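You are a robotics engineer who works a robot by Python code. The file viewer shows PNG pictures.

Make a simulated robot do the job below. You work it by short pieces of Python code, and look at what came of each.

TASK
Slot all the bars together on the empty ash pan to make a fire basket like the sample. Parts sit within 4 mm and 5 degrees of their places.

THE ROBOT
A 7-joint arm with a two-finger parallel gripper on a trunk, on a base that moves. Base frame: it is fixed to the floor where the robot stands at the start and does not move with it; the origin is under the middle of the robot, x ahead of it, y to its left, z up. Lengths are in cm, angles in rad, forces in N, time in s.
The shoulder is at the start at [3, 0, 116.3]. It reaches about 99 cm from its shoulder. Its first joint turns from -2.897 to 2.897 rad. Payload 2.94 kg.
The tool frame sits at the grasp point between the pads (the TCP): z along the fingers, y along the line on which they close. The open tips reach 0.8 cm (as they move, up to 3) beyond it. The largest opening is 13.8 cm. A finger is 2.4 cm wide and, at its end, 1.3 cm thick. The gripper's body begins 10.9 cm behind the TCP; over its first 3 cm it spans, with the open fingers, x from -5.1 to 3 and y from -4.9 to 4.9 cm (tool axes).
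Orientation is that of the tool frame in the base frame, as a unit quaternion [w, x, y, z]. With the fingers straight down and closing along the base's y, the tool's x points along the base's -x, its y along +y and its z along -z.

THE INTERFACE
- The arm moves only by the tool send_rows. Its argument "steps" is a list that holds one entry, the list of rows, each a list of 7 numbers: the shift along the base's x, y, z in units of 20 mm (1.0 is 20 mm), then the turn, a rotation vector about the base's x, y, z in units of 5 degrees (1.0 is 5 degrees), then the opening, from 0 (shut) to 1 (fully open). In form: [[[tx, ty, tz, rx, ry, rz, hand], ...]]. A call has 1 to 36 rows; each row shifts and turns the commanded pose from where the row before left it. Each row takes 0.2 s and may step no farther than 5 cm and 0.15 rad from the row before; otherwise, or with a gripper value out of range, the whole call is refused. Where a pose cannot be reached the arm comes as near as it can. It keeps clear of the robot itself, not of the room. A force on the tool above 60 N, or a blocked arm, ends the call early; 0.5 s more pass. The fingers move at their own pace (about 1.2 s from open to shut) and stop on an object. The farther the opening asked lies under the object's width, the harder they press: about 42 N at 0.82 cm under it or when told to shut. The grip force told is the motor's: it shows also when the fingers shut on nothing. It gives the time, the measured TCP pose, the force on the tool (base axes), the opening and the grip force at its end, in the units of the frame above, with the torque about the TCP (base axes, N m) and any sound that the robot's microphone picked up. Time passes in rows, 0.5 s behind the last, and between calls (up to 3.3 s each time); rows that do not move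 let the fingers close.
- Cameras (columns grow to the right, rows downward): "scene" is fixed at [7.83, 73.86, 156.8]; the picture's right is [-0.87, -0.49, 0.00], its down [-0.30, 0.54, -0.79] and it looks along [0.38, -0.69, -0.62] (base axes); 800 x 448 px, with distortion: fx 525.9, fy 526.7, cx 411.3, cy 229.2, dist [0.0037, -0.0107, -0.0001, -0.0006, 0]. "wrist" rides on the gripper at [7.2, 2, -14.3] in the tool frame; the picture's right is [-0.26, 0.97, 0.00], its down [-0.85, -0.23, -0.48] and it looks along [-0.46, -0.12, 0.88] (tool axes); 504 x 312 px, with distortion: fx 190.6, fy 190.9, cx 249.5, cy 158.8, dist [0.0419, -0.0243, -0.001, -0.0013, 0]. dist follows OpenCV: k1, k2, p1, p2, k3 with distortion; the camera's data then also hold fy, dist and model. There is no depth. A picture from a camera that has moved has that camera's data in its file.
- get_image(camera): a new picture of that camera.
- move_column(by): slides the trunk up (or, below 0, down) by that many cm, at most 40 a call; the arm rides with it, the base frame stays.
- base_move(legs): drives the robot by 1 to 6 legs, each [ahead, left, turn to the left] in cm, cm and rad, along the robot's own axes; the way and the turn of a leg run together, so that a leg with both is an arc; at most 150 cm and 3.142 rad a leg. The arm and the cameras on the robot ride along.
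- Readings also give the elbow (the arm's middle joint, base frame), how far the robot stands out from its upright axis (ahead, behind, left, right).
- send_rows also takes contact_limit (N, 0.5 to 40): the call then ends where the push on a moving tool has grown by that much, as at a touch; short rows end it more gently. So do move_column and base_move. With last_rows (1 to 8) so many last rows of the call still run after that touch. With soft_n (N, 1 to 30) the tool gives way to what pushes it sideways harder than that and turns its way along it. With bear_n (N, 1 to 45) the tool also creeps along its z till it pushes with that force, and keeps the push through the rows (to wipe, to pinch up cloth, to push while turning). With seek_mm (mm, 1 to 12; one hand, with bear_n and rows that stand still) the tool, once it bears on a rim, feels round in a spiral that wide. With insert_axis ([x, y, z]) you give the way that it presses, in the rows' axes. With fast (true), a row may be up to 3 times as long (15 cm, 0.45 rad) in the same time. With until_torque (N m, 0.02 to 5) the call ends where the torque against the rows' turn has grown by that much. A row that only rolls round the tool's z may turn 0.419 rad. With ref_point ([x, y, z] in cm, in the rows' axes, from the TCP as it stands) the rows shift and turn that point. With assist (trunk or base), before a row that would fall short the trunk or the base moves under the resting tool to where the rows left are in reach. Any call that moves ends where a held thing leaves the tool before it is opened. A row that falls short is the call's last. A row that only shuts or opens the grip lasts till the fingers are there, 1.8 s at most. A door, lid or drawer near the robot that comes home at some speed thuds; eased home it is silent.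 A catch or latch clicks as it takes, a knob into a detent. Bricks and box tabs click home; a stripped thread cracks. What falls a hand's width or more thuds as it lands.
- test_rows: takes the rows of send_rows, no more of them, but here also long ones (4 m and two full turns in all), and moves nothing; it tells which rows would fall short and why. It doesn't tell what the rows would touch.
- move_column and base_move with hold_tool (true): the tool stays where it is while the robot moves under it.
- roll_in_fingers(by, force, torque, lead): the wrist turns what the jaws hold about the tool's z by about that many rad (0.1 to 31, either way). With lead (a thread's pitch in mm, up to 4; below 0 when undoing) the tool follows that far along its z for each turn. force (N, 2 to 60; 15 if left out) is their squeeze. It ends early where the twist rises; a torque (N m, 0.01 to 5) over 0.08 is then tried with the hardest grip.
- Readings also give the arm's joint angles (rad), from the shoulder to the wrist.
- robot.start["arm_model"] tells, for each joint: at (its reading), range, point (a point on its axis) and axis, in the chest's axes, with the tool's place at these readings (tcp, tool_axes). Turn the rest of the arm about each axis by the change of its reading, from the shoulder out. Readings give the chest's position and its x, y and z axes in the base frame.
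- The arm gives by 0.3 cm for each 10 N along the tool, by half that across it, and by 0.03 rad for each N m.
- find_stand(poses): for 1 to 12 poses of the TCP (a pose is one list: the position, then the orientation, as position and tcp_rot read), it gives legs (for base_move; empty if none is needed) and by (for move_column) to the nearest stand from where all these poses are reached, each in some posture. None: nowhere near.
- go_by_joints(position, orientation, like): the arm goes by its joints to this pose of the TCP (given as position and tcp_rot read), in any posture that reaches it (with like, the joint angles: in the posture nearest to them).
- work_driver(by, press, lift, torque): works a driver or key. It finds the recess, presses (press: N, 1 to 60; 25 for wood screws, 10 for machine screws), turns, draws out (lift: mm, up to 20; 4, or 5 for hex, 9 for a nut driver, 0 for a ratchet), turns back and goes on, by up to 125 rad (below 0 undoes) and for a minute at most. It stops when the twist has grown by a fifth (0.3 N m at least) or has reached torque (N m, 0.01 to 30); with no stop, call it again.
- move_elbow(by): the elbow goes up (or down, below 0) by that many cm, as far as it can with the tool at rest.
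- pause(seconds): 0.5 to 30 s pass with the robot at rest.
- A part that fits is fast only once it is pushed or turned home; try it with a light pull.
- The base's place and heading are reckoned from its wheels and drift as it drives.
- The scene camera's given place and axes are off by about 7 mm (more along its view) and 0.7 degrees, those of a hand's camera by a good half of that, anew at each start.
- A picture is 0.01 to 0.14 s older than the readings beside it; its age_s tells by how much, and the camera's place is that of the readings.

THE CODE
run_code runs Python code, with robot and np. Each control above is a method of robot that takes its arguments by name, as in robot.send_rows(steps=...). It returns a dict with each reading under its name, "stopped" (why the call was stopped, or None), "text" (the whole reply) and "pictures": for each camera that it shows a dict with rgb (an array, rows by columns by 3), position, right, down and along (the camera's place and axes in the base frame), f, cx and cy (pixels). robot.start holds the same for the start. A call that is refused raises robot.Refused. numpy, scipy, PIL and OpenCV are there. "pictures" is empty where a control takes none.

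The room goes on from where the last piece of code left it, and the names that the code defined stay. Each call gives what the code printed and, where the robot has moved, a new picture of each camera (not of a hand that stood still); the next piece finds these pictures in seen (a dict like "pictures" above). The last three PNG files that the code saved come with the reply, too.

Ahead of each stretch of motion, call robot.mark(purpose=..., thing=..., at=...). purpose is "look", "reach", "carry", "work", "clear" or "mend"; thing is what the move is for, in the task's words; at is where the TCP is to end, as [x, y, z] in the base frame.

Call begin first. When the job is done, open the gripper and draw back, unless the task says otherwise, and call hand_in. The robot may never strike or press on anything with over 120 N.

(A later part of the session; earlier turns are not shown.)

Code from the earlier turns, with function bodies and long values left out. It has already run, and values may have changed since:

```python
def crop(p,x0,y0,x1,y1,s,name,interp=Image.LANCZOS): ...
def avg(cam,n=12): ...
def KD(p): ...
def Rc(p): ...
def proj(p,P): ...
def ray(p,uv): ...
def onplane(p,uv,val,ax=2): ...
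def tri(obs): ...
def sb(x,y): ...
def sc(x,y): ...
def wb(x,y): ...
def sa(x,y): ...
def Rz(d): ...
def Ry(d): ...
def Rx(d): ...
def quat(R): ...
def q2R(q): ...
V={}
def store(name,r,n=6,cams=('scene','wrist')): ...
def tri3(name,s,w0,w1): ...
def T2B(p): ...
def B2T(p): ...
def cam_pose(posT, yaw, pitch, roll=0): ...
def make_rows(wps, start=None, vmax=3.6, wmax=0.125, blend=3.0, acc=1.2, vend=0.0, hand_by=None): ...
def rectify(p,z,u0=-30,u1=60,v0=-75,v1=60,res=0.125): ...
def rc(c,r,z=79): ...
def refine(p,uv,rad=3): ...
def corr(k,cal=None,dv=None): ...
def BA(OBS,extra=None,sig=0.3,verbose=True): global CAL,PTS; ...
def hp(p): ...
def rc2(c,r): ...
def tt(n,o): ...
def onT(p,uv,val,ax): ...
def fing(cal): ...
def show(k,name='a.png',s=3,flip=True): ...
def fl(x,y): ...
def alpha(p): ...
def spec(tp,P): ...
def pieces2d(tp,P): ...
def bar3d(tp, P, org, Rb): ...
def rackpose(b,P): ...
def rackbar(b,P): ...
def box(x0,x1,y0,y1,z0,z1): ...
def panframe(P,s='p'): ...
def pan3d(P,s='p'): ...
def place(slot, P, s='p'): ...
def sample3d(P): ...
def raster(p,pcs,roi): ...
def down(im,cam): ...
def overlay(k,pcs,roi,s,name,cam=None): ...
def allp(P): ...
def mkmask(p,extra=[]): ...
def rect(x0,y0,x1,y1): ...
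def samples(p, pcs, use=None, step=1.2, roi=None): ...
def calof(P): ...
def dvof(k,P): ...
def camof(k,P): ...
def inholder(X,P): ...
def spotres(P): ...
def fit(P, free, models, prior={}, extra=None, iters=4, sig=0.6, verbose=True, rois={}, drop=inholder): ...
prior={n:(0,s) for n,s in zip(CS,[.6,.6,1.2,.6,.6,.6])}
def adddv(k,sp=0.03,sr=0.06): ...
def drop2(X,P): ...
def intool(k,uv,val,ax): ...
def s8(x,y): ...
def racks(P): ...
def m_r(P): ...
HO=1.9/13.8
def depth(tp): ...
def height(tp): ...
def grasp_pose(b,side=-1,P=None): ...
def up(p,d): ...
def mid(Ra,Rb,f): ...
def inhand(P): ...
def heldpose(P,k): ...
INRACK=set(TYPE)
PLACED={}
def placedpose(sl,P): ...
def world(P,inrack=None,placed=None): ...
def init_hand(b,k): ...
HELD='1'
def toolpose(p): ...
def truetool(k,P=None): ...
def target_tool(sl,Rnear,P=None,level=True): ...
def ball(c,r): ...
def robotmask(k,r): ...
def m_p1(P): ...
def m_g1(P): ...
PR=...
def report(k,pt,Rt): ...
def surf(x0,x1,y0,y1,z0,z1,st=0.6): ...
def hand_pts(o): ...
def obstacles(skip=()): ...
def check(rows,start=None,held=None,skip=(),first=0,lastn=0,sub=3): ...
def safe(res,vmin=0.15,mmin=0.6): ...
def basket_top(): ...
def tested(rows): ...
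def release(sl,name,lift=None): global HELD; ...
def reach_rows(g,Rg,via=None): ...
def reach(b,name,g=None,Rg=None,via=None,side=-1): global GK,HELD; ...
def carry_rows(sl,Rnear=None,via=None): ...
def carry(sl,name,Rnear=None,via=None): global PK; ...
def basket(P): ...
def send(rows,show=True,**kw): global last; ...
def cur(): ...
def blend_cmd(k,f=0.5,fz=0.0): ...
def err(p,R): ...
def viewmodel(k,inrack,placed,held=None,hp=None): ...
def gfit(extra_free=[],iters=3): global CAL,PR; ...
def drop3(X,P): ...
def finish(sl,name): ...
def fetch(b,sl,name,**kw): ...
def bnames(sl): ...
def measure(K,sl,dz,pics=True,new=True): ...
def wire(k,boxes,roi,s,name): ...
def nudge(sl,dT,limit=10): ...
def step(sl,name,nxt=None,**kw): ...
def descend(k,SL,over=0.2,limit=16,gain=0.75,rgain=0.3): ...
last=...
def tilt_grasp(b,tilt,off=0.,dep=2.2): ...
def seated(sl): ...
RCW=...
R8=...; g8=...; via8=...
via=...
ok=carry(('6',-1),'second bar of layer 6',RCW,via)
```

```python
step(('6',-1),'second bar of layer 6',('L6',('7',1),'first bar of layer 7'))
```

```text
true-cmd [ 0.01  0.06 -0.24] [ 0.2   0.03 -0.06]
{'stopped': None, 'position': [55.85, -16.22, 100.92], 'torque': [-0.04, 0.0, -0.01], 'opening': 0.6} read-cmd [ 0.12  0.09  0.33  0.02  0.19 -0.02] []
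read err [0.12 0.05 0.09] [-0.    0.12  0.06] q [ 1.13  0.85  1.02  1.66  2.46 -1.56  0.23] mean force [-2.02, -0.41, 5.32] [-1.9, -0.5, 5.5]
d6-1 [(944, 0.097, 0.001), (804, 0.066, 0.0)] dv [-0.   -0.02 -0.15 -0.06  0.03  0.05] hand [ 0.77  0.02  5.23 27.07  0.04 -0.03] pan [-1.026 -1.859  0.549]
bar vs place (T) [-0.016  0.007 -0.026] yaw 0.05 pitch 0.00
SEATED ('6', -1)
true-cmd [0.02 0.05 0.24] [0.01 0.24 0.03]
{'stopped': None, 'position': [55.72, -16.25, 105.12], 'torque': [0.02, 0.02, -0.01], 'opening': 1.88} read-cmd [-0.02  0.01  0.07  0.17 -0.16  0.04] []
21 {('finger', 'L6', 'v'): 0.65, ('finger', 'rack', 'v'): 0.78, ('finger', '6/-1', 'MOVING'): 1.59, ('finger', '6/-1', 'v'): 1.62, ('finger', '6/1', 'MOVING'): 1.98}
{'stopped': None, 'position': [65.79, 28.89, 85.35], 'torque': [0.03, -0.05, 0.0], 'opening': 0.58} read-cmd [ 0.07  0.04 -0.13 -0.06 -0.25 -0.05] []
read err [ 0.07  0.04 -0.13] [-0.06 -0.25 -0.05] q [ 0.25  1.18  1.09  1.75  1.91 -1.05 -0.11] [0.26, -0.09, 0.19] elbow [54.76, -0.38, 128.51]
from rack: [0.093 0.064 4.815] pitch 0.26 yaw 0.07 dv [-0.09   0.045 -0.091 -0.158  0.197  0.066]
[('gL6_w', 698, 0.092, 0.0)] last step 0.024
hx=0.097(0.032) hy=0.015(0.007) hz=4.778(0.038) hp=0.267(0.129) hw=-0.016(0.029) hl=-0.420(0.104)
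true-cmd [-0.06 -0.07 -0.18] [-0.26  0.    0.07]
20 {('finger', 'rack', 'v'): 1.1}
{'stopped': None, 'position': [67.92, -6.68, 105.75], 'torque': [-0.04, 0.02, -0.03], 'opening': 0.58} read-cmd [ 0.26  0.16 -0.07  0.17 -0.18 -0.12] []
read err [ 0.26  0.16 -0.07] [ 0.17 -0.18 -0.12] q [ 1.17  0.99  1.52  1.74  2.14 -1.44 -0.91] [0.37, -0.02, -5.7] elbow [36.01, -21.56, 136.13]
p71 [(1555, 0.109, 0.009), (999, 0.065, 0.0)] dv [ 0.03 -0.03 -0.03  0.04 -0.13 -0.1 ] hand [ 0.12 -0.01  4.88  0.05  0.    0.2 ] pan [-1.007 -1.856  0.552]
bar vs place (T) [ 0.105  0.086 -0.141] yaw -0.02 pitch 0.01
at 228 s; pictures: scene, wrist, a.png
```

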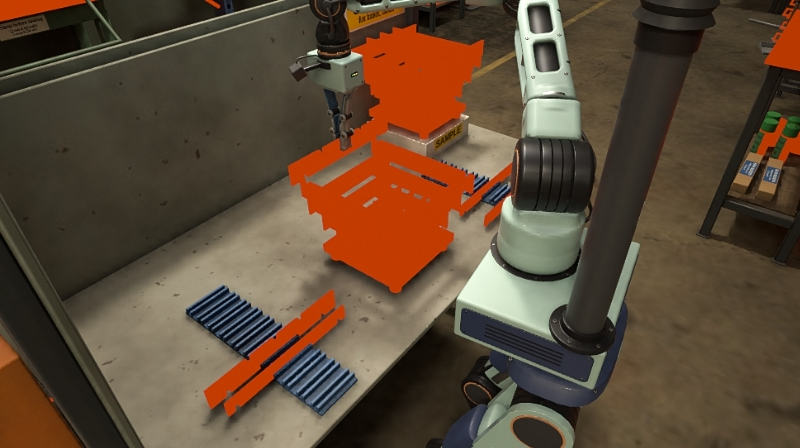

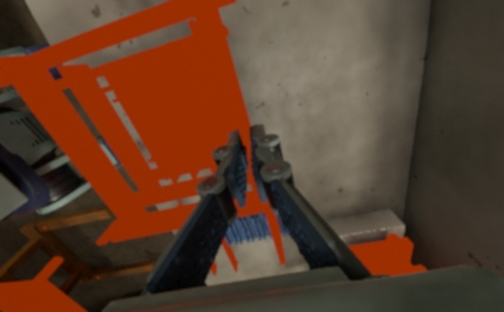

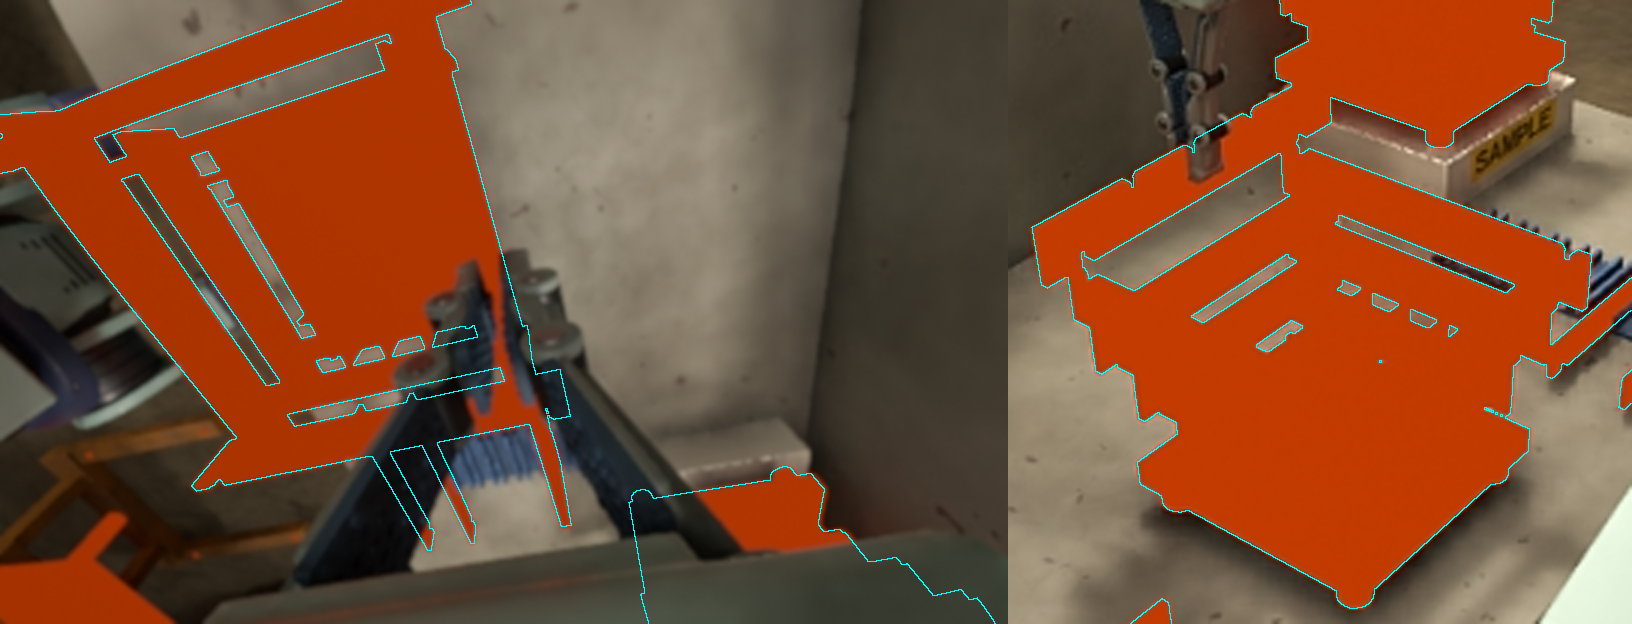

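```python
step(('7',1),'first bar of layer 7',('L4',('7',-1),'second bar of layer 7'))
```

```text
true-cmd [ 0.12  0.05 -0.04] [ 0.23 -0.36 -0.  ]
{'stopped': None, 'position': [67.7, -6.79, 102.9], 'torque': [0.0, 0.0, 0.07], 'opening': 0.58} read-cmd [ 0.15  0.08  0.22  0.1  -0.19  0.03] []
read err [ 0.07  0.05 -0.02] [-0.12  0.35  0.02] q [ 1.17  1.02  1.48  1.78  2.1  -1.38 -0.89] mean force [0.27, 0.63, 1.59] [0.4, 0.1, 2.6]
d71 [(1543, 0.113, 0.016), (919, 0.075, 0.0)] dv [-0.08 -0.05 -0.1   0.12 -0.14  0.  ] hand [ 0.08 -0.03  4.9   0.03 -0.02  0.07] pan [-0.998 -1.848  0.523]
bar vs place (T) [-0.026 -0.122 -0.065] yaw 0.08 pitch 0.03
SEATED ('7', 1)
true-cmd [ 0.1  -0.06  0.19] [ 0.27 -0.32  0.04]
{'stopped': None, 'position': [67.83, -6.81, 107.3], 'torque': [0.01, 0.01, -0.01], 'opening': 1.87} read-cmd [0.22 0.12 0.05 0.01 0.09 0.01] []
18 {('finger', 'L4', 'v'): 0.65, ('finger', 'rack', 'v'): 0.78, ('finger', 'L3', 'v'): 0.84, ('finger', '7/1', 'MOVING'): 1.84, ('finger', '7/1', 'v'): 1.86}
{'stopped': None, 'position': [59.07, 29.98, 85.49], 'torque': [0.01, -0.02, 0.0], 'opening': 0.57} read-cmd [ 0.24  0.14  0.01 -0.03  0.32  0.03] []
read err [0.24 0.14 0.01] [-0.03  0.32  0.03] q [ 0.22  1.09  1.07  1.95  1.91 -0.96  0.07] [-0.2, 0.15, 0.13] elbow [53.61, 0.74, 131.92]
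from rack: [0.11  0.064 4.831] pitch 0.29 yaw 0.1 dv [-0.015 -0.036 -0.055 -0.159  0.219 -0.052]
[('gL4_w', 565, 0.107, 0.0)] last step 0.022
hx=0.099(0.031) hy=0.017(0.007) hz=4.846(0.038) hp=0.390(0.128) hw=0.040(0.029) hl=-0.216(0.103)
true-cmd [-0.02 -0.09 -0.17] [-0.29  0.49  0.1 ]
20 {('finger', 'rack', 'v'): 1.11, ('finger', 'L3', 'v'): 1.47}
{'stopped': None, 'position': [44.0, -3.21, 106.01], 'torque': [-0.01, -0.02, 0.0], 'opening': 0.57} read-cmd [ 0.2   0.11  0.12  0.37  0.11 -0.06] []
read err [0.2  0.11 0.12] [ 0.37  0.11 -0.06] q [ 1.74  1.18  2.09  2.48  2.22 -1.56 -0.58] [-0.13, 0.1, -5.93] elbow [18.68, -27.76, 131.92]
p7-1 [(1839, 0.087, 0.0), (890, 0.057, 0.0)] dv [-0.01 -0.02 -0.09 -0.03  0.05  0.03] hand [ 0.08  0.01  4.9   0.36 -0.    0.35] pan [-1.041 -1.843  0.513]
placed offsets {'3/1': [0.03, -0.07, -0.01, -0.05, 0.01, -1.14], '4/-1': [-0.03, -0.02, -0.0, 0.06, 0.01, -1.19], '5/1': [-0.03, -0.08, 0.0, 0.03, -0.01, -0.96], '6/-1': [0.03, -0.02, 0.01, -0.05, 0.06, -0.83]}
bar vs place (T) [ 0.094 -0.017 -0.041] yaw 0.03 pitch 0.29
at 241 s; pictures: scene, wrist, a.png
```

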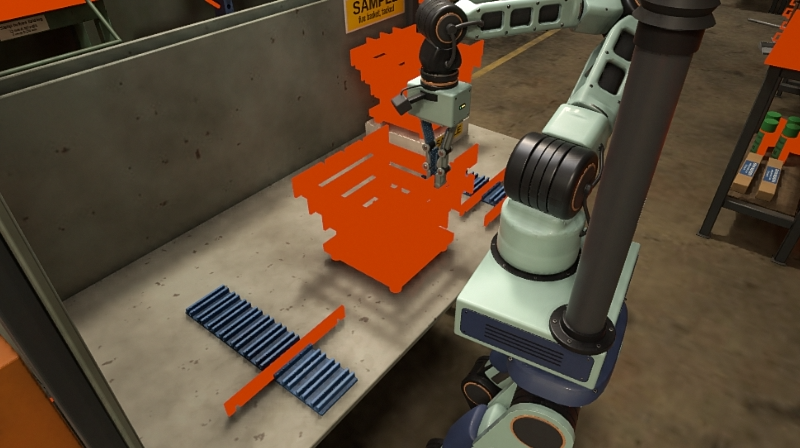

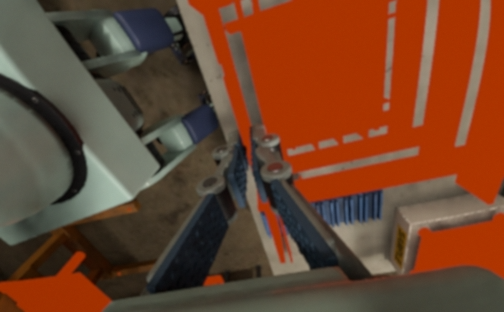

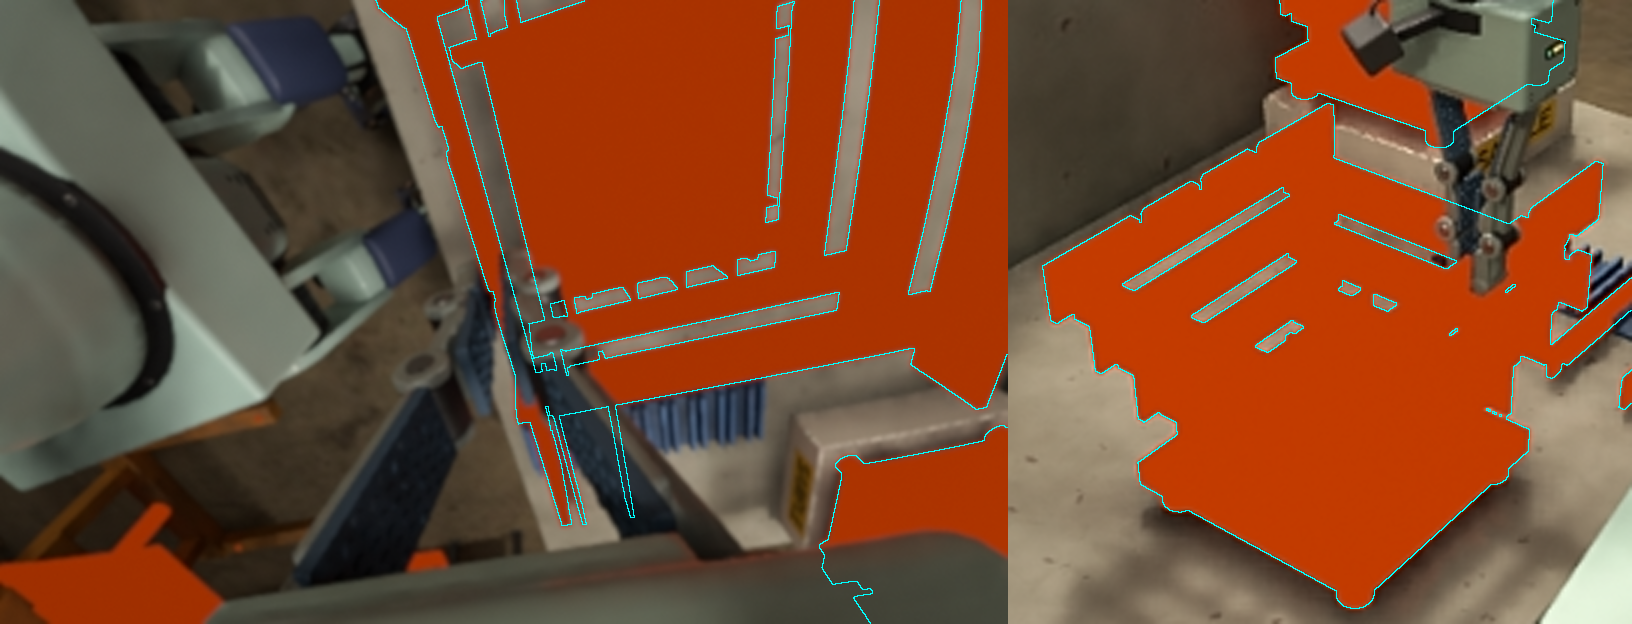

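```python
step(('7',-1),'second bar of layer 7')
def survey(K,free_extra=[],loose=False,pic='b.png'):
    store(K,last,8); mkmask(V[K+'_w']); robotmask(K+'_s',last); dv=adddv(K+'_w',0.08,0.12)
    rest=[x for b in sorted(INRACK) for x in rackbar(b,PR)]+sample3d(PR)
    def fn(P): a=basket(P); return a+rest,[True]*len(a)+[False]*len(rest)
    pr=dict(prior); B=[]
    for s_ in PLACED:
        for n,s in zip(bnames(s_),(.2,.2,.2,1,1,2) if loose else (.04,.04,.02,.1,.08,.4)): pr[n]=(0,s); B.append(n)
    P=fit(PR,dv+['pu','pv','py']+B+free_extra,[(fn,[K+'_w',K+'_s'])],pr,iters=4,drop=None,verbose=False)
    print({n:round(P[n],3) for n in ['pu','pv','py']+free_extra})
    overlay(K+'_s',fn(P)[0],(275,100,495,305),6,pic,camof(K+'_s',P)); return P
if HELD is None:
    P=survey('c7',['ts'])
    for sl in (('7',1),('7',-1)): print(sl,np.round([P[n] for n in bnames(sl)],2))
```

```text
true-cmd [ 0.06 -0.02  0.01] [ 0.32  0.04 -0.02]
{'stopped': None, 'position': [43.79, -3.19, 103.1], 'torque': [0.15, 0.0, 0.03], 'opening': 0.57} read-cmd [ 0.1   0.07  0.41  0.24 -0.13 -0.05] []
read err [0.07 0.08 0.15] [ 0.12  0.25 -0.01] q [ 1.73  1.2   2.01  2.54  2.13 -1.5  -0.56] mean force [-0.25, -2.48, 2.71] [-0.4, -1.5, 2.9]
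d7-1 [(1746, 0.07, 0.0), (831, 0.05, 0.0)] dv [-0.    0.01  0.07 -0.04 -0.03 -0.04] hand [ 0.07  0.01  4.92  0.36 -0.02  0.26] pan [-1.048 -1.84   0.505]
placed offsets {'3/1': [0.02, -0.07, -0.0, -0.05, -0.0, -1.08], '4/-1': [-0.02, -0.02, -0.0, 0.06, 0.02, -1.12], '5/1': [-0.03, -0.08, 0.01, 0.01, -0.01, -0.9], '6/-1': [0.04, -0.02, 0.0, -0.08, -0.02, -0.93]}
bar vs place (T) [ 0.017  0.04  -0.007] yaw 0.09 pitch 0.24
SEATED ('7', -1)
true-cmd [0.06 0.03 0.27] [ 0.36 -0.14  0.03]
{'stopped': None, 'position': [43.57, -3.11, 107.31], 'torque': [0.0, -0.03, -0.02], 'opening': 1.91} read-cmd [-0.17  0.1   0.06  0.03 -0.05 -0.07] []
{'pu': np.float64(-1.061), 'pv': np.float64(-1.841), 'py': np.float64(0.563), 'ts': np.float64(5.98)}
('7', 1) [-0.08  0.01  0.01 -0.01  0.05 -0.58]
('7', -1) [ 0.02 -0.   -0.01  0.11 -0.04  0.5 ]
at 246 s; pictures: scene, wrist, a.png, b.png
```

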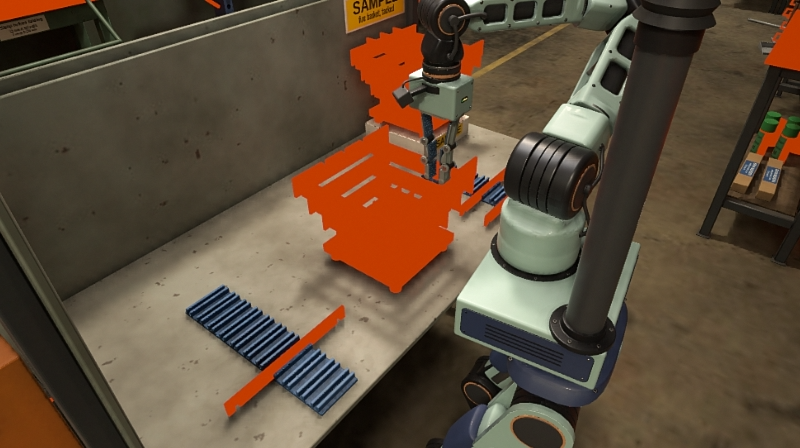

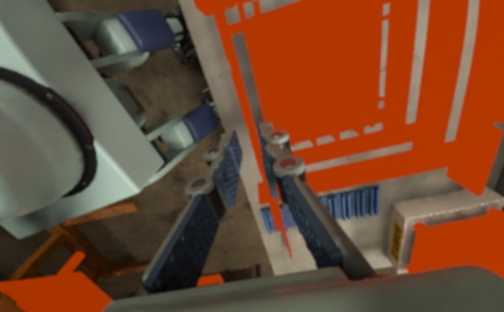

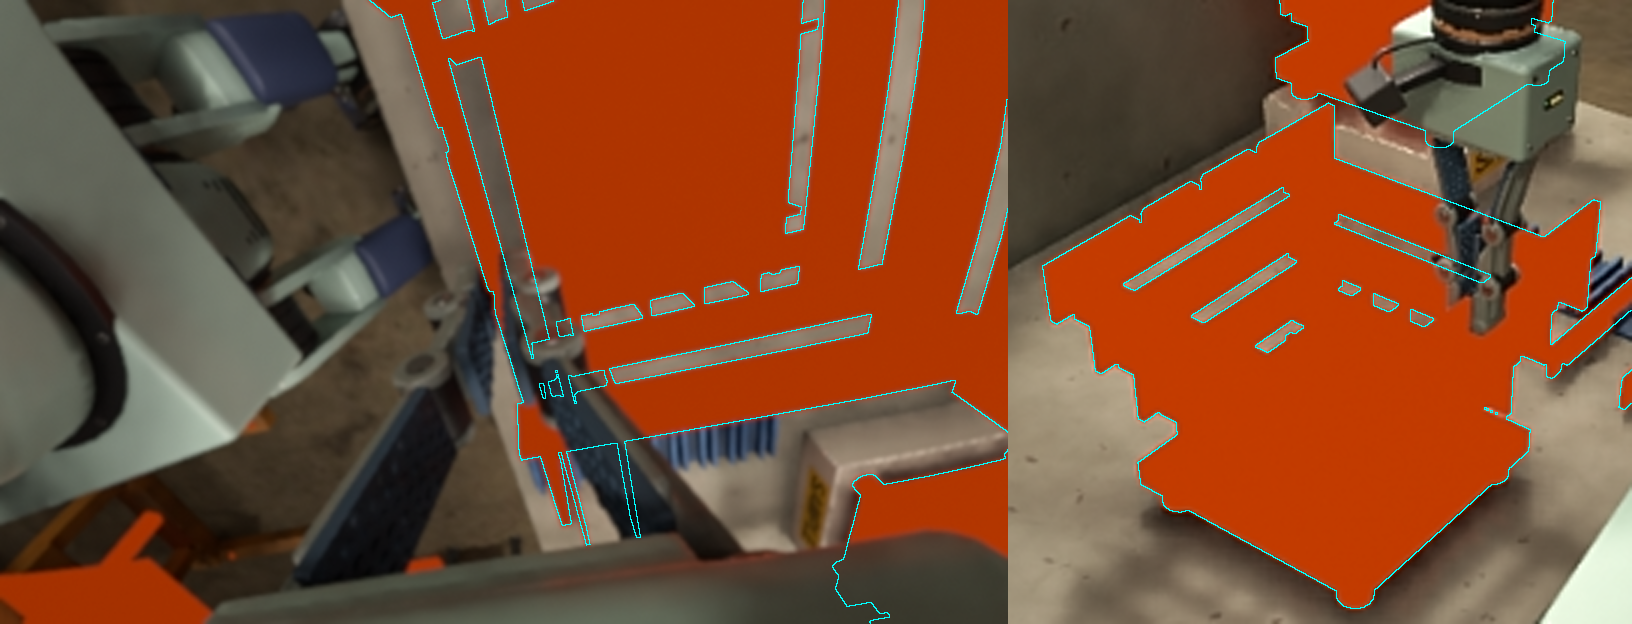

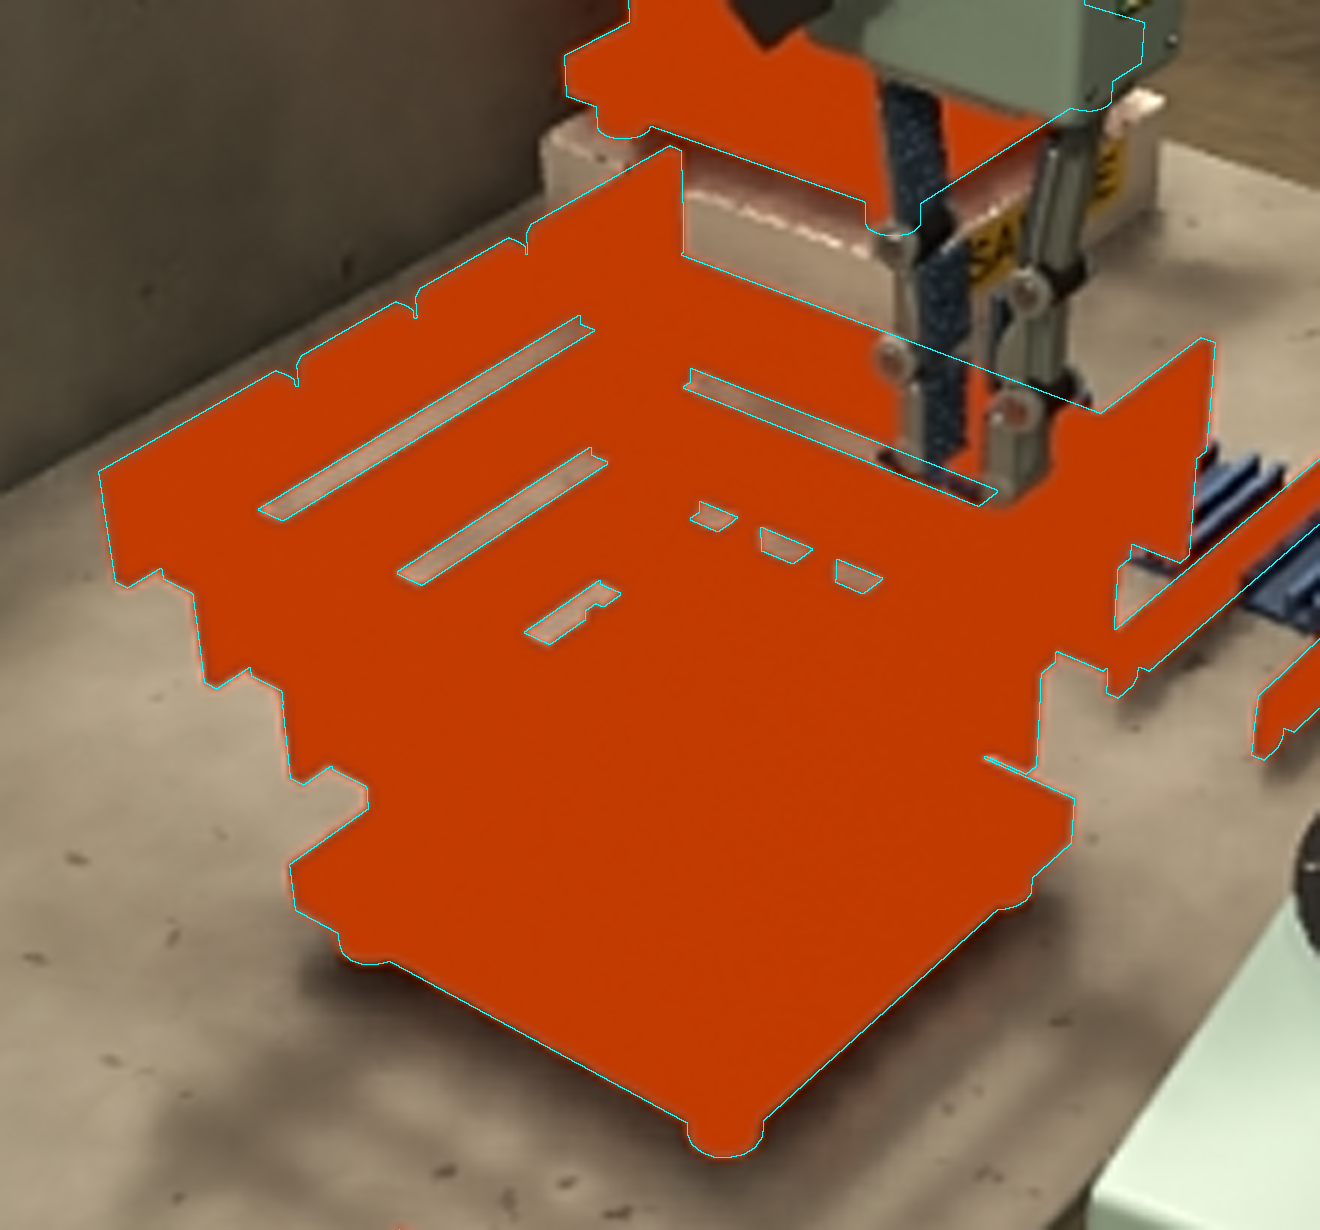

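```python
PR['ts']=6.0
ok=fetch('L3',('T',1),'first top bar')
if ok: measure(PK,('T',1),3.0,True,False)
```

```text
17 {('finger', 'rack', 'v'): 0.28, ('finger', 'L3', 'v'): 0.65, ('finger', '7/-1', 'MOVING'): 1.89, ('finger', '7/-1', 'v'): 1.91}
{'stopped': None, 'position': [55.5, 30.56, 85.23], 'torque': [-0.01, 0.0, 0.0], 'opening': 0.62} read-cmd [ 0.11  0.19  0.25 -0.09  0.07 -0.29] []
read err [0.11 0.19 0.25] [-0.09  0.07 -0.29] q [ 0.18  1.05  1.04  2.04  1.89 -0.91  0.19] [0.05, 0.2, -0.13] elbow [53.15, 2.21, 132.96]
from rack: [0.05  0.053 4.594] pitch 0.14 yaw -0.41 dv [-0.04   0.002 -0.016  0.041  0.056 -0.094]
[('gL3_w', 312, 0.132, 0.0)] last step 0.006
hx=0.019(0.045) hy=0.019(0.007) hz=4.519(0.038) hp=0.190(0.135) hw=-0.108(0.031) hl=-0.597(0.130)
true-cmd [-0.06 -0.04  0.09] [-0.14 -0.06 -0.41]
22 {('finger', 'rack', 'v'): 0.7}
{'stopped': None, 'position': [56.56, 1.19, 107.81], 'torque': [-0.03, 0.0, -0.03], 'opening': 0.62} read-cmd [-0.03  0.18  0.05 -0.07 -0.09 -0.15] []
read err [-0.03  0.18  0.05] [-0.07 -0.09 -0.15] q [ 1.26  1.2   1.93  2.14  2.07 -1.66 -2.02] [-0.08, 0.1, -3.72] elbow [34.43, -25.73, 130.7]
pT1 [(2102, 0.08, 0.0), (885, 0.064, 0.0)] dv [-0.05  0.02 -0.02 -0.07  0.08  0.13] hand [-0.02  0.01  4.51  0.07  0.05  0.04] pan [-1.045 -1.832  0.502]
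placed offsets {'3/1': [0.04, -0.04, 0.0, -0.05, -0.0, -0.81], '4/-1': [0.0, -0.06, 0.0, 0.02, -0.01, -1.2], '5/1': [-0.04, -0.04, 0.0, 0.01, 0.0, -0.81], '6/-1': [0.02, -0.03, 0.01, -0.14, -0.02, -0.96], '7/1': [-0.06, 0.03, 0.0, 0.05, 0.09, -0.89]}
bar vs place (T) [-0.001  0.132 -0.007] yaw -0.31 pitch 0.20
pT1 [(2098, 0.078, 0.0), (888, 0.066, 0.0)] dv [-0.05  0.01 -0.02 -0.06  0.08  0.13] hand [-0.03  0.02  4.52  0.01  0.05  0.04] pan [-1.046 -1.831  0.504]
placed offsets {'4/-1': [0.01, -0.06, -0.0, 0.03, -0.01, -1.31], '6/-1': [0.02, -0.03, 0.02, -0.16, -0.02, -0.97], '7/1': [-0.07, 0.03, 0.0, 0.05, 0.09, -0.91]}
bar vs place (T) [ 0.018  0.13  -0.018] yaw -0.31 pitch 0.26
at 255 s; pictures: scene, wrist, a.png
```

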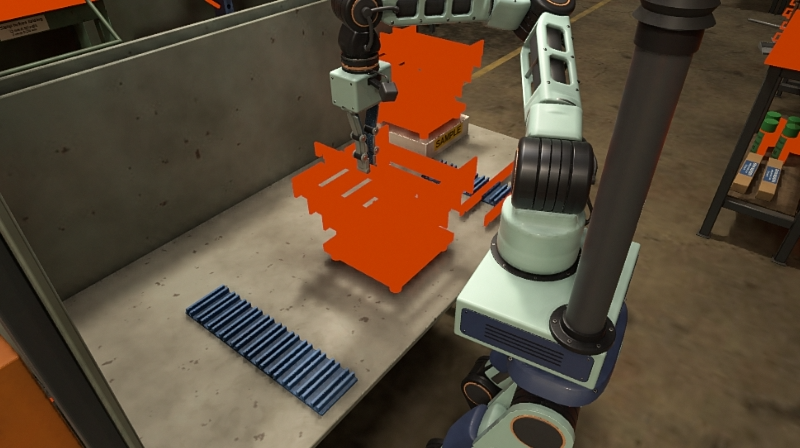

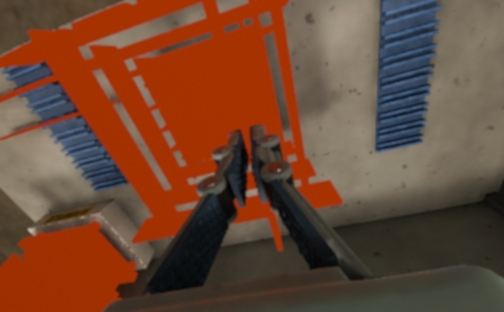

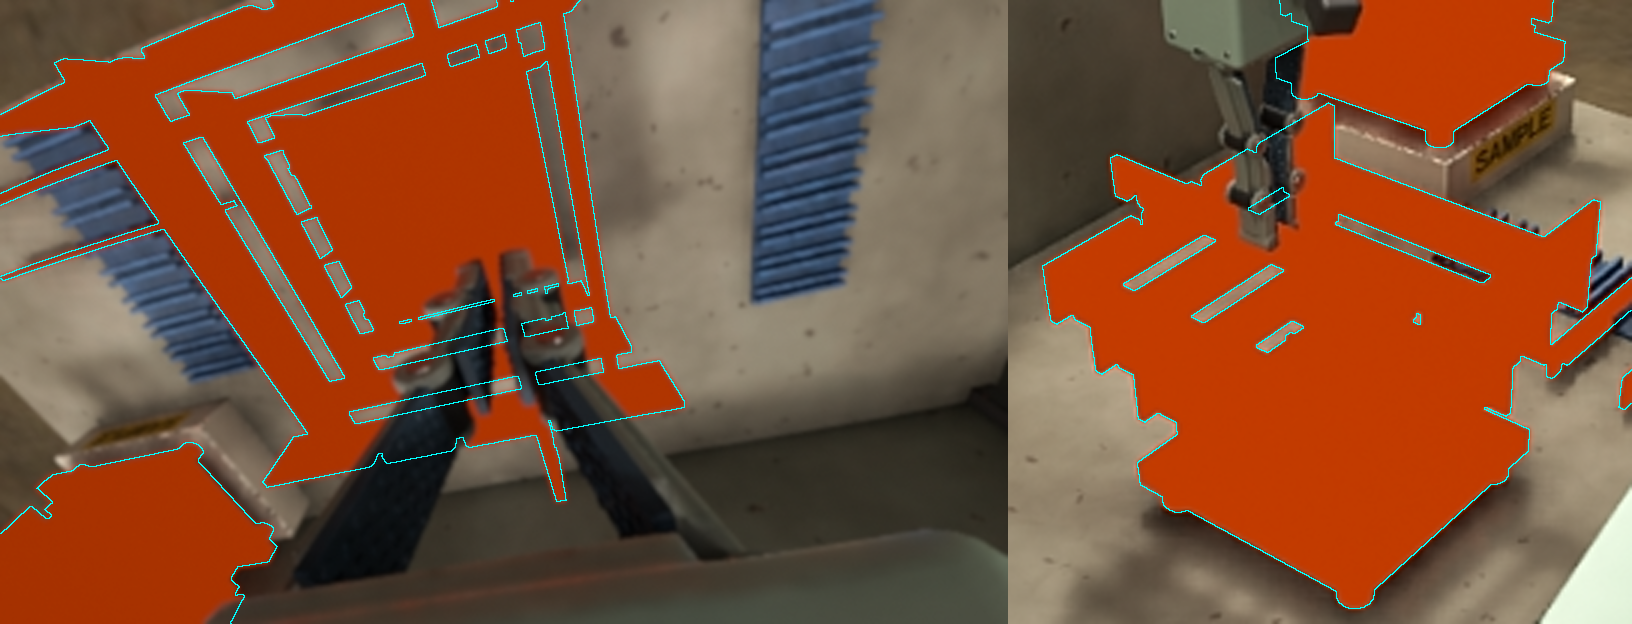

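```python
step(('T',1),'first top bar',('R3',('T',0),'second top bar'))
```

```text
true-cmd [-0.04  0.14 -0.01] [-0.02 -0.08 -0.15]
{'stopped': None, 'position': [56.65, 1.03, 104.83], 'torque': [0.11, 0.13, 0.01], 'opening': 0.62} read-cmd [ 0.08  0.17  0.3   0.06 -0.03 -0.25] []
read err [0.12 0.07 0.06] [-0.38 -0.13 -0.31] q [ 1.26  1.23  1.86  2.18  2.01 -1.61 -2.02] mean force [-1.3, 1.6, 5.01] [-2.0, 1.3, 4.7]
dT1 [(2099, 0.072, 0.0), (816, 0.079, 0.0)] dv [-0.07  0.02 -0.09  0.03 -0.01  0.01] hand [-0.05  0.01  4.52 -0.01  0.04  0.03] pan [-1.028 -1.855  0.522]
placed offsets {'4/-1': [0.0, -0.06, -0.01, 0.03, -0.01, -1.21], '6/-1': [0.03, -0.02, 0.01, -0.15, -0.04, -1.05], '7/1': [-0.05, 0.01, 0.01, 0.01, 0.06, -0.8]}
bar vs place (T) [ 0.027 -0.029  0.01 ] yaw -0.28 pitch 0.12
SEATED ('T', 1)
true-cmd [-0.02  0.08  0.24] [-0.02  0.01 -0.21]
{'stopped': None, 'position': [56.55, 1.06, 108.06], 'torque': [0.02, 0.0, -0.02], 'opening': 1.86} read-cmd [-0.01  0.14  0.01  0.08 -0.03 -0.12] []
21 {('finger', 'rack', 'v'): 0.27, ('finger', 'R3', 'v'): 0.65, ('finger', 'T/1', 'MOVING'): 1.81, ('finger', 'T/1', 'v'): 1.82}
{'stopped': None, 'position': [45.29, -38.71, 84.98], 'torque': [0.02, 0.02, 0.03], 'opening': 0.58} read-cmd [ 0.05 -0.01  0.01  0.22  0.26  0.15] []
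read err [ 0.05 -0.01  0.01] [0.22 0.26 0.15] q [ 1.92  1.51  1.41  1.77  1.61 -1.4  -1.59] [-0.68, 0.2, -0.2] elbow [12.09, -29.73, 117.93]
from rack: [-0.059 -0.075  4.503] pitch -0.22 yaw 0.19 dv [ 0.031  0.071  0.055  0.135 -0.057  0.035]
[('gR3_w', 612, 0.069, 0.0)] last step 0.042
hx=-0.071(0.044) hy=-0.034(0.007) hz=4.529(0.037) hp=-0.272(0.135) hw=-0.011(0.032) hl=0.774(0.130)
true-cmd [0.08 0.04 0.  ] [0.22 0.08 0.19]
22 {('finger', 'rack', 'v'): 0.67}
{'stopped': None, 'position': [55.66, -4.69, 107.91], 'torque': [0.04, -0.02, 0.01], 'opening': 0.58} read-cmd [-0.03  0.3   0.14 -0.13  0.35 -0.15] []
read err [-0.03  0.3   0.14] [-0.13  0.35 -0.15] q [ 1.44  1.19  1.91  2.12  2.09 -1.63 -2.22] [-0.29, -0.33, -3.78] elbow [28.94, -27.29, 131.12]
pT0 [(2146, 0.074, 0.0), (886, 0.062, 0.0)] dv [0.01 0.03 0.04 0.   0.06 0.06] hand [-0.09  0.01  4.49 -0.37 -0.01  0.08] pan [-1.043 -1.846  0.502]
placed offsets {'4/-1': [0.0, -0.03, -0.01, -0.01, -0.03, -1.21], '6/-1': [0.01, -0.02, 0.01, -0.11, -0.01, -1.29], '7/1': [-0.04, 0.01, 0.0, 0.03, 0.02, -0.88]}
bar vs place (T) [-0.03   0.208  0.067] yaw -0.11 pitch -0.04
at 269 s; pictures: scene, wrist, a.png
```

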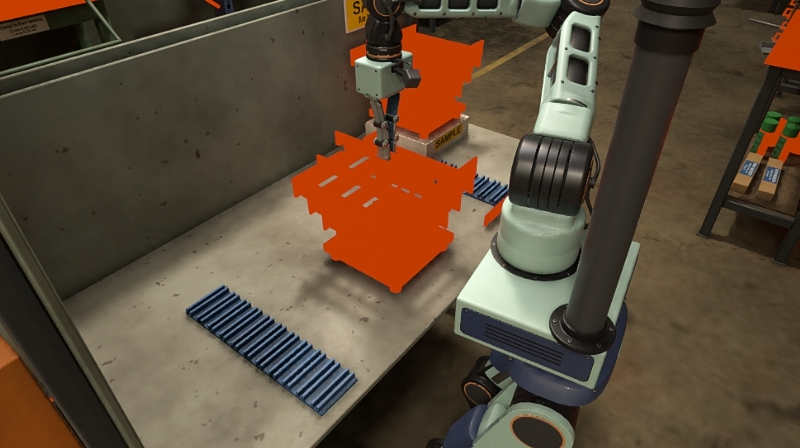

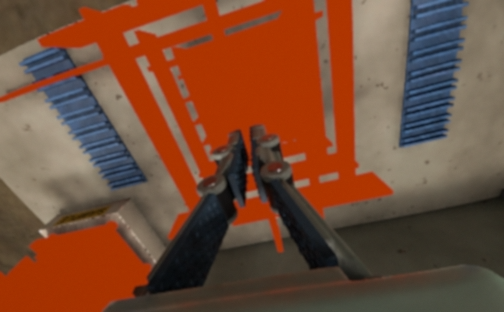

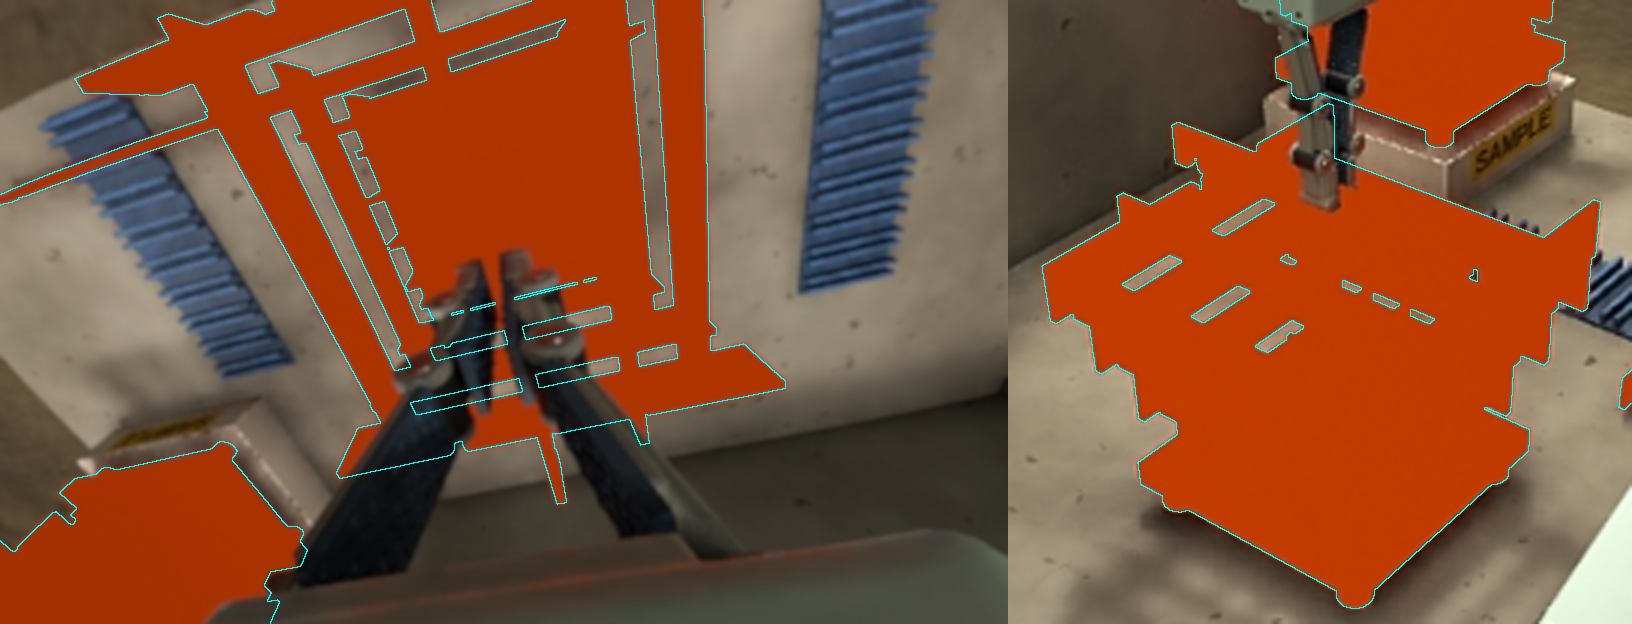

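```python
step(('T',0),'second top bar',('R1',('T',-1),'third top bar'))
```

```text
true-cmd [-0.05  0.18  0.03] [-0.12  0.14 -0.13]
{'stopped': None, 'position': [55.62, -5.0, 104.88], 'torque': [0.12, 0.38, -0.01], 'opening': 0.58} read-cmd [-0.04  0.11  0.41  0.11  0.94 -0.3 ] []
read err [ 0.   -0.03  0.14] [ 0.63  0.84 -0.25] q [ 1.43  1.22  1.84  2.15  2.04 -1.59 -2.22] mean force [-0.06, 1.93, -0.16] [0.6, 1.8, 0.3]
dT0 [(2093, 0.067, 0.0), (896, 0.078, 0.0)] dv [-0.11  0.03 -0.08 -0.09  0.04 -0.06] hand [-0.12  0.01  4.43 -0.96  0.09  0.04] pan [-1.046 -1.844  0.523]
placed offsets {'4/-1': [0.0, -0.03, -0.01, 0.0, -0.03, -1.16], '5/1': [-0.03, -0.05, 0.0, -0.02, 0.0, -0.94], '6/1': [-0.0, 0.05, -0.0, 0.09, -0.05, 0.9], '6/-1': [0.03, -0.02, 0.01, -0.11, -0.03, -1.23], '7/1': [-0.04, -0.0, 0.0, 0.03, 0.01, -0.9]}
bar vs place (T) [ 0.015 -0.016  0.002] yaw -0.31 pitch -0.29
SEATED ('T', 0)
true-cmd [0.01 0.08 0.21] [ 0.1   0.99 -0.23]
{'stopped': None, 'position': [55.68, -5.07, 107.99], 'torque': [-0.01, 0.01, 0.0], 'opening': 1.87} read-cmd [ 0.02  0.01 -0.06  0.11 -0.45  0.41] []
20 {('finger', 'rack', 'v'): 0.27, ('finger', 'R1', 'v'): 0.65, ('finger', 'T/0', 'MOVING'): 1.81, ('finger', 'T/0', 'v'): 1.83}
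{'stopped': None, 'position': [38.44, -37.71, 85.08], 'torque': [-0.03, 0.03, -0.01], 'opening': 0.6} read-cmd [ 0.11 -0.01  0.11 -0.66  0.11  0.15] []
read err [ 0.11 -0.01  0.11] [-0.66  0.11  0.15] q [ 2.11  1.45  1.37  1.93  1.6  -1.35 -1.62] [0.05, 0.14, 0.08] elbow [5.54, -27.49, 119.89]
from rack: [0.137 0.01  4.716] pitch 0.7 yaw 0.17 dv [0. 0. 0. 0. 0. 0.]
[('gR1_w', 284, 0.135, 0.0)] last step 0.016
hx=0.099(0.045) hy=-0.029(0.007) hz=4.696(0.040) hp=0.557(0.137) hw=0.063(0.031) hl=0.603(0.129)
true-cmd [-0.   -0.08  0.22] [-0.7   0.09  0.17]
23 {('finger', 'rack', 'v'): 0.71}
{'stopped': None, 'position': [54.94, -10.77, 108.03], 'torque': [0.01, 0.01, -0.01], 'opening': 0.6} read-cmd [ 0.05  0.16  0.09  0.17 -0.53 -0.11] []
read err [0.05 0.16 0.09] [ 0.17 -0.53 -0.11] q [ 1.58  1.22  1.92  2.1   2.05 -1.65 -2.39] [0.41, 0.16, -3.65] elbow [24.13, -28.17, 130.34]
pT-1 [(2045, 0.082, 0.0), (1048, 0.063, 0.0)] dv [-0.08 -0.01  0.01 -0.03  0.09  0.01] hand [0.09 0.01 4.57 0.55 0.04 0.07] pan [-1.044 -1.845  0.523]
placed offsets {'4/-1': [0.0, -0.02, -0.01, 0.07, -0.02, -0.98], '5/1': [-0.02, -0.06, 0.01, -0.01, 0.01, -1.16], '6/-1': [0.04, -0.02, -0.0, -0.05, -0.01, -1.17], '7/1': [-0.04, -0.01, 0.0, 0.08, 0.02, -0.95]}
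bar vs place (T) [-0.014  0.119  0.09 ] yaw -0.02 pitch 0.58
at 284 s; pictures: scene, wrist, a.png
```

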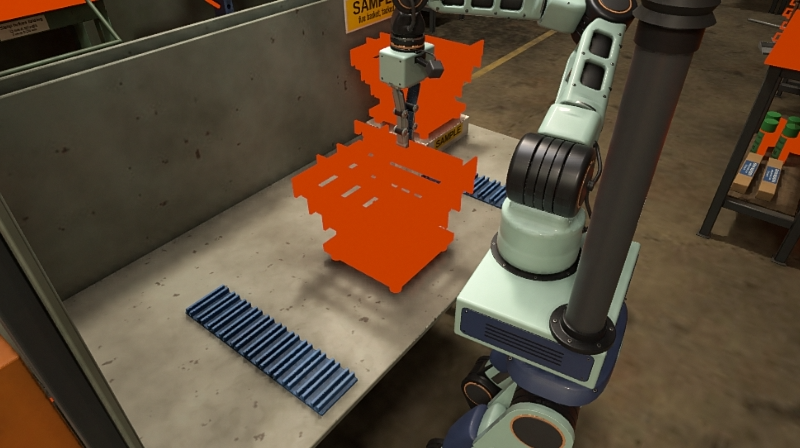

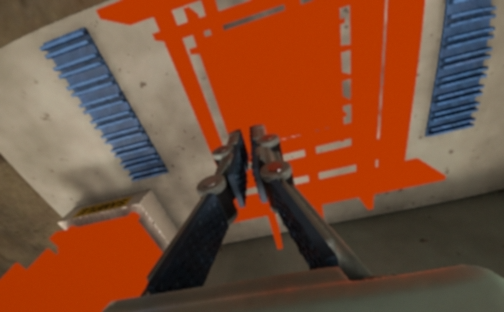

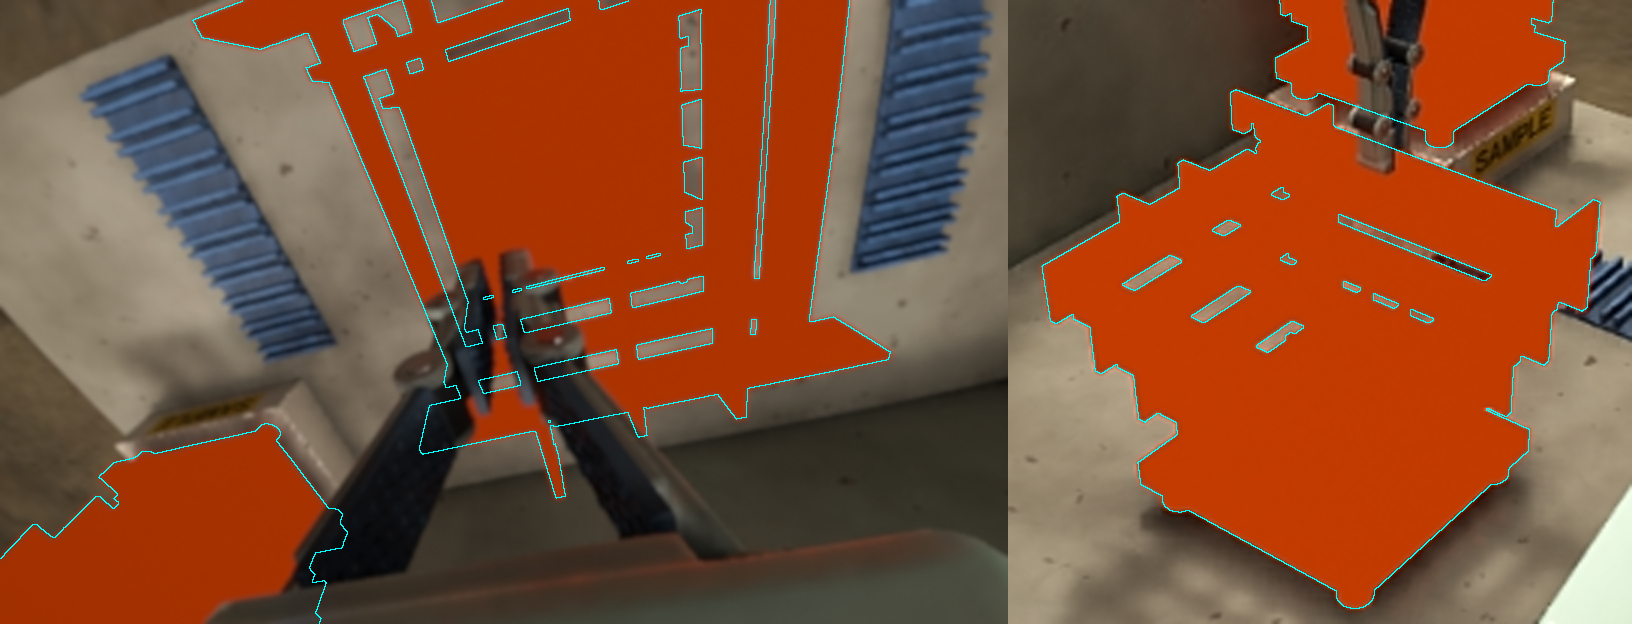

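```python
measure(PK,('T',-1),3.0,False,False)
descend(PK+'_w',('T',-1),over=0.22,gain=0.8,rgain=0.85); seated(('T',-1))
```

```text
pT-1 [(2044, 0.086, 0.0), (1040, 0.064, 0.0)] dv [-0.08 -0.02  0.01 -0.03  0.09  0.02] hand [0.08 0.02 4.56 0.54 0.06 0.08] pan [-1.045 -1.848  0.531]
placed offsets {'4/-1': [0.01, -0.02, -0.0, 0.08, -0.01, -0.94], '5/1': [-0.02, -0.07, 0.01, -0.01, 0.0, -1.14], '6/-1': [0.04, -0.03, -0.0, -0.03, 0.0, -1.23], '7/1': [-0.04, -0.0, 0.0, 0.09, 0.01, -0.93]}
bar vs place (T) [-0.007  0.124  0.105] yaw -0.04 pitch 0.59
true-cmd [-0.07  0.07 -0.03] [ 0.12 -0.57 -0.03]
{'stopped': None, 'position': [54.85, -10.95, 104.86], 'torque': [0.01, 0.03, -0.15], 'opening': 0.6} read-cmd [-0.05  0.03  0.27 -0.02 -0.52 -0.02] []
read err [ 0.01 -0.02  0.05] [-0.04 -0.03 -0.  ] q [ 1.57  1.24  1.84  2.13  1.99 -1.61 -2.38] mean force [0.13, 0.39, 2.85] [-0.3, 0.7, 3.4]
dT-1 [(1736, 0.071, 0.0), (959, 0.065, 0.0)] dv [-0.05 -0.03  0.05 -0.06  0.06  0.12] hand [0.05 0.01 4.55 0.37 0.15 0.03] pan [-1.042 -1.848  0.535]
placed offsets {'4/-1': [0.0, -0.01, -0.01, 0.06, -0.02, -0.92], '5/1': [-0.02, -0.06, 0.01, -0.0, 0.0, -1.22], '6/-1': [0.04, 0.0, 0.0, 0.0, 0.01, -1.03], '7/1': [-0.03, 0.01, 0.01, 0.11, 0.02, -0.97]}
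bar vs place (T) [ 0.037  0.021 -0.001] yaw -0.04 pitch 0.12
SEATED ('T', -1)
at 286 s; pictures: scene, wrist, a.png
```

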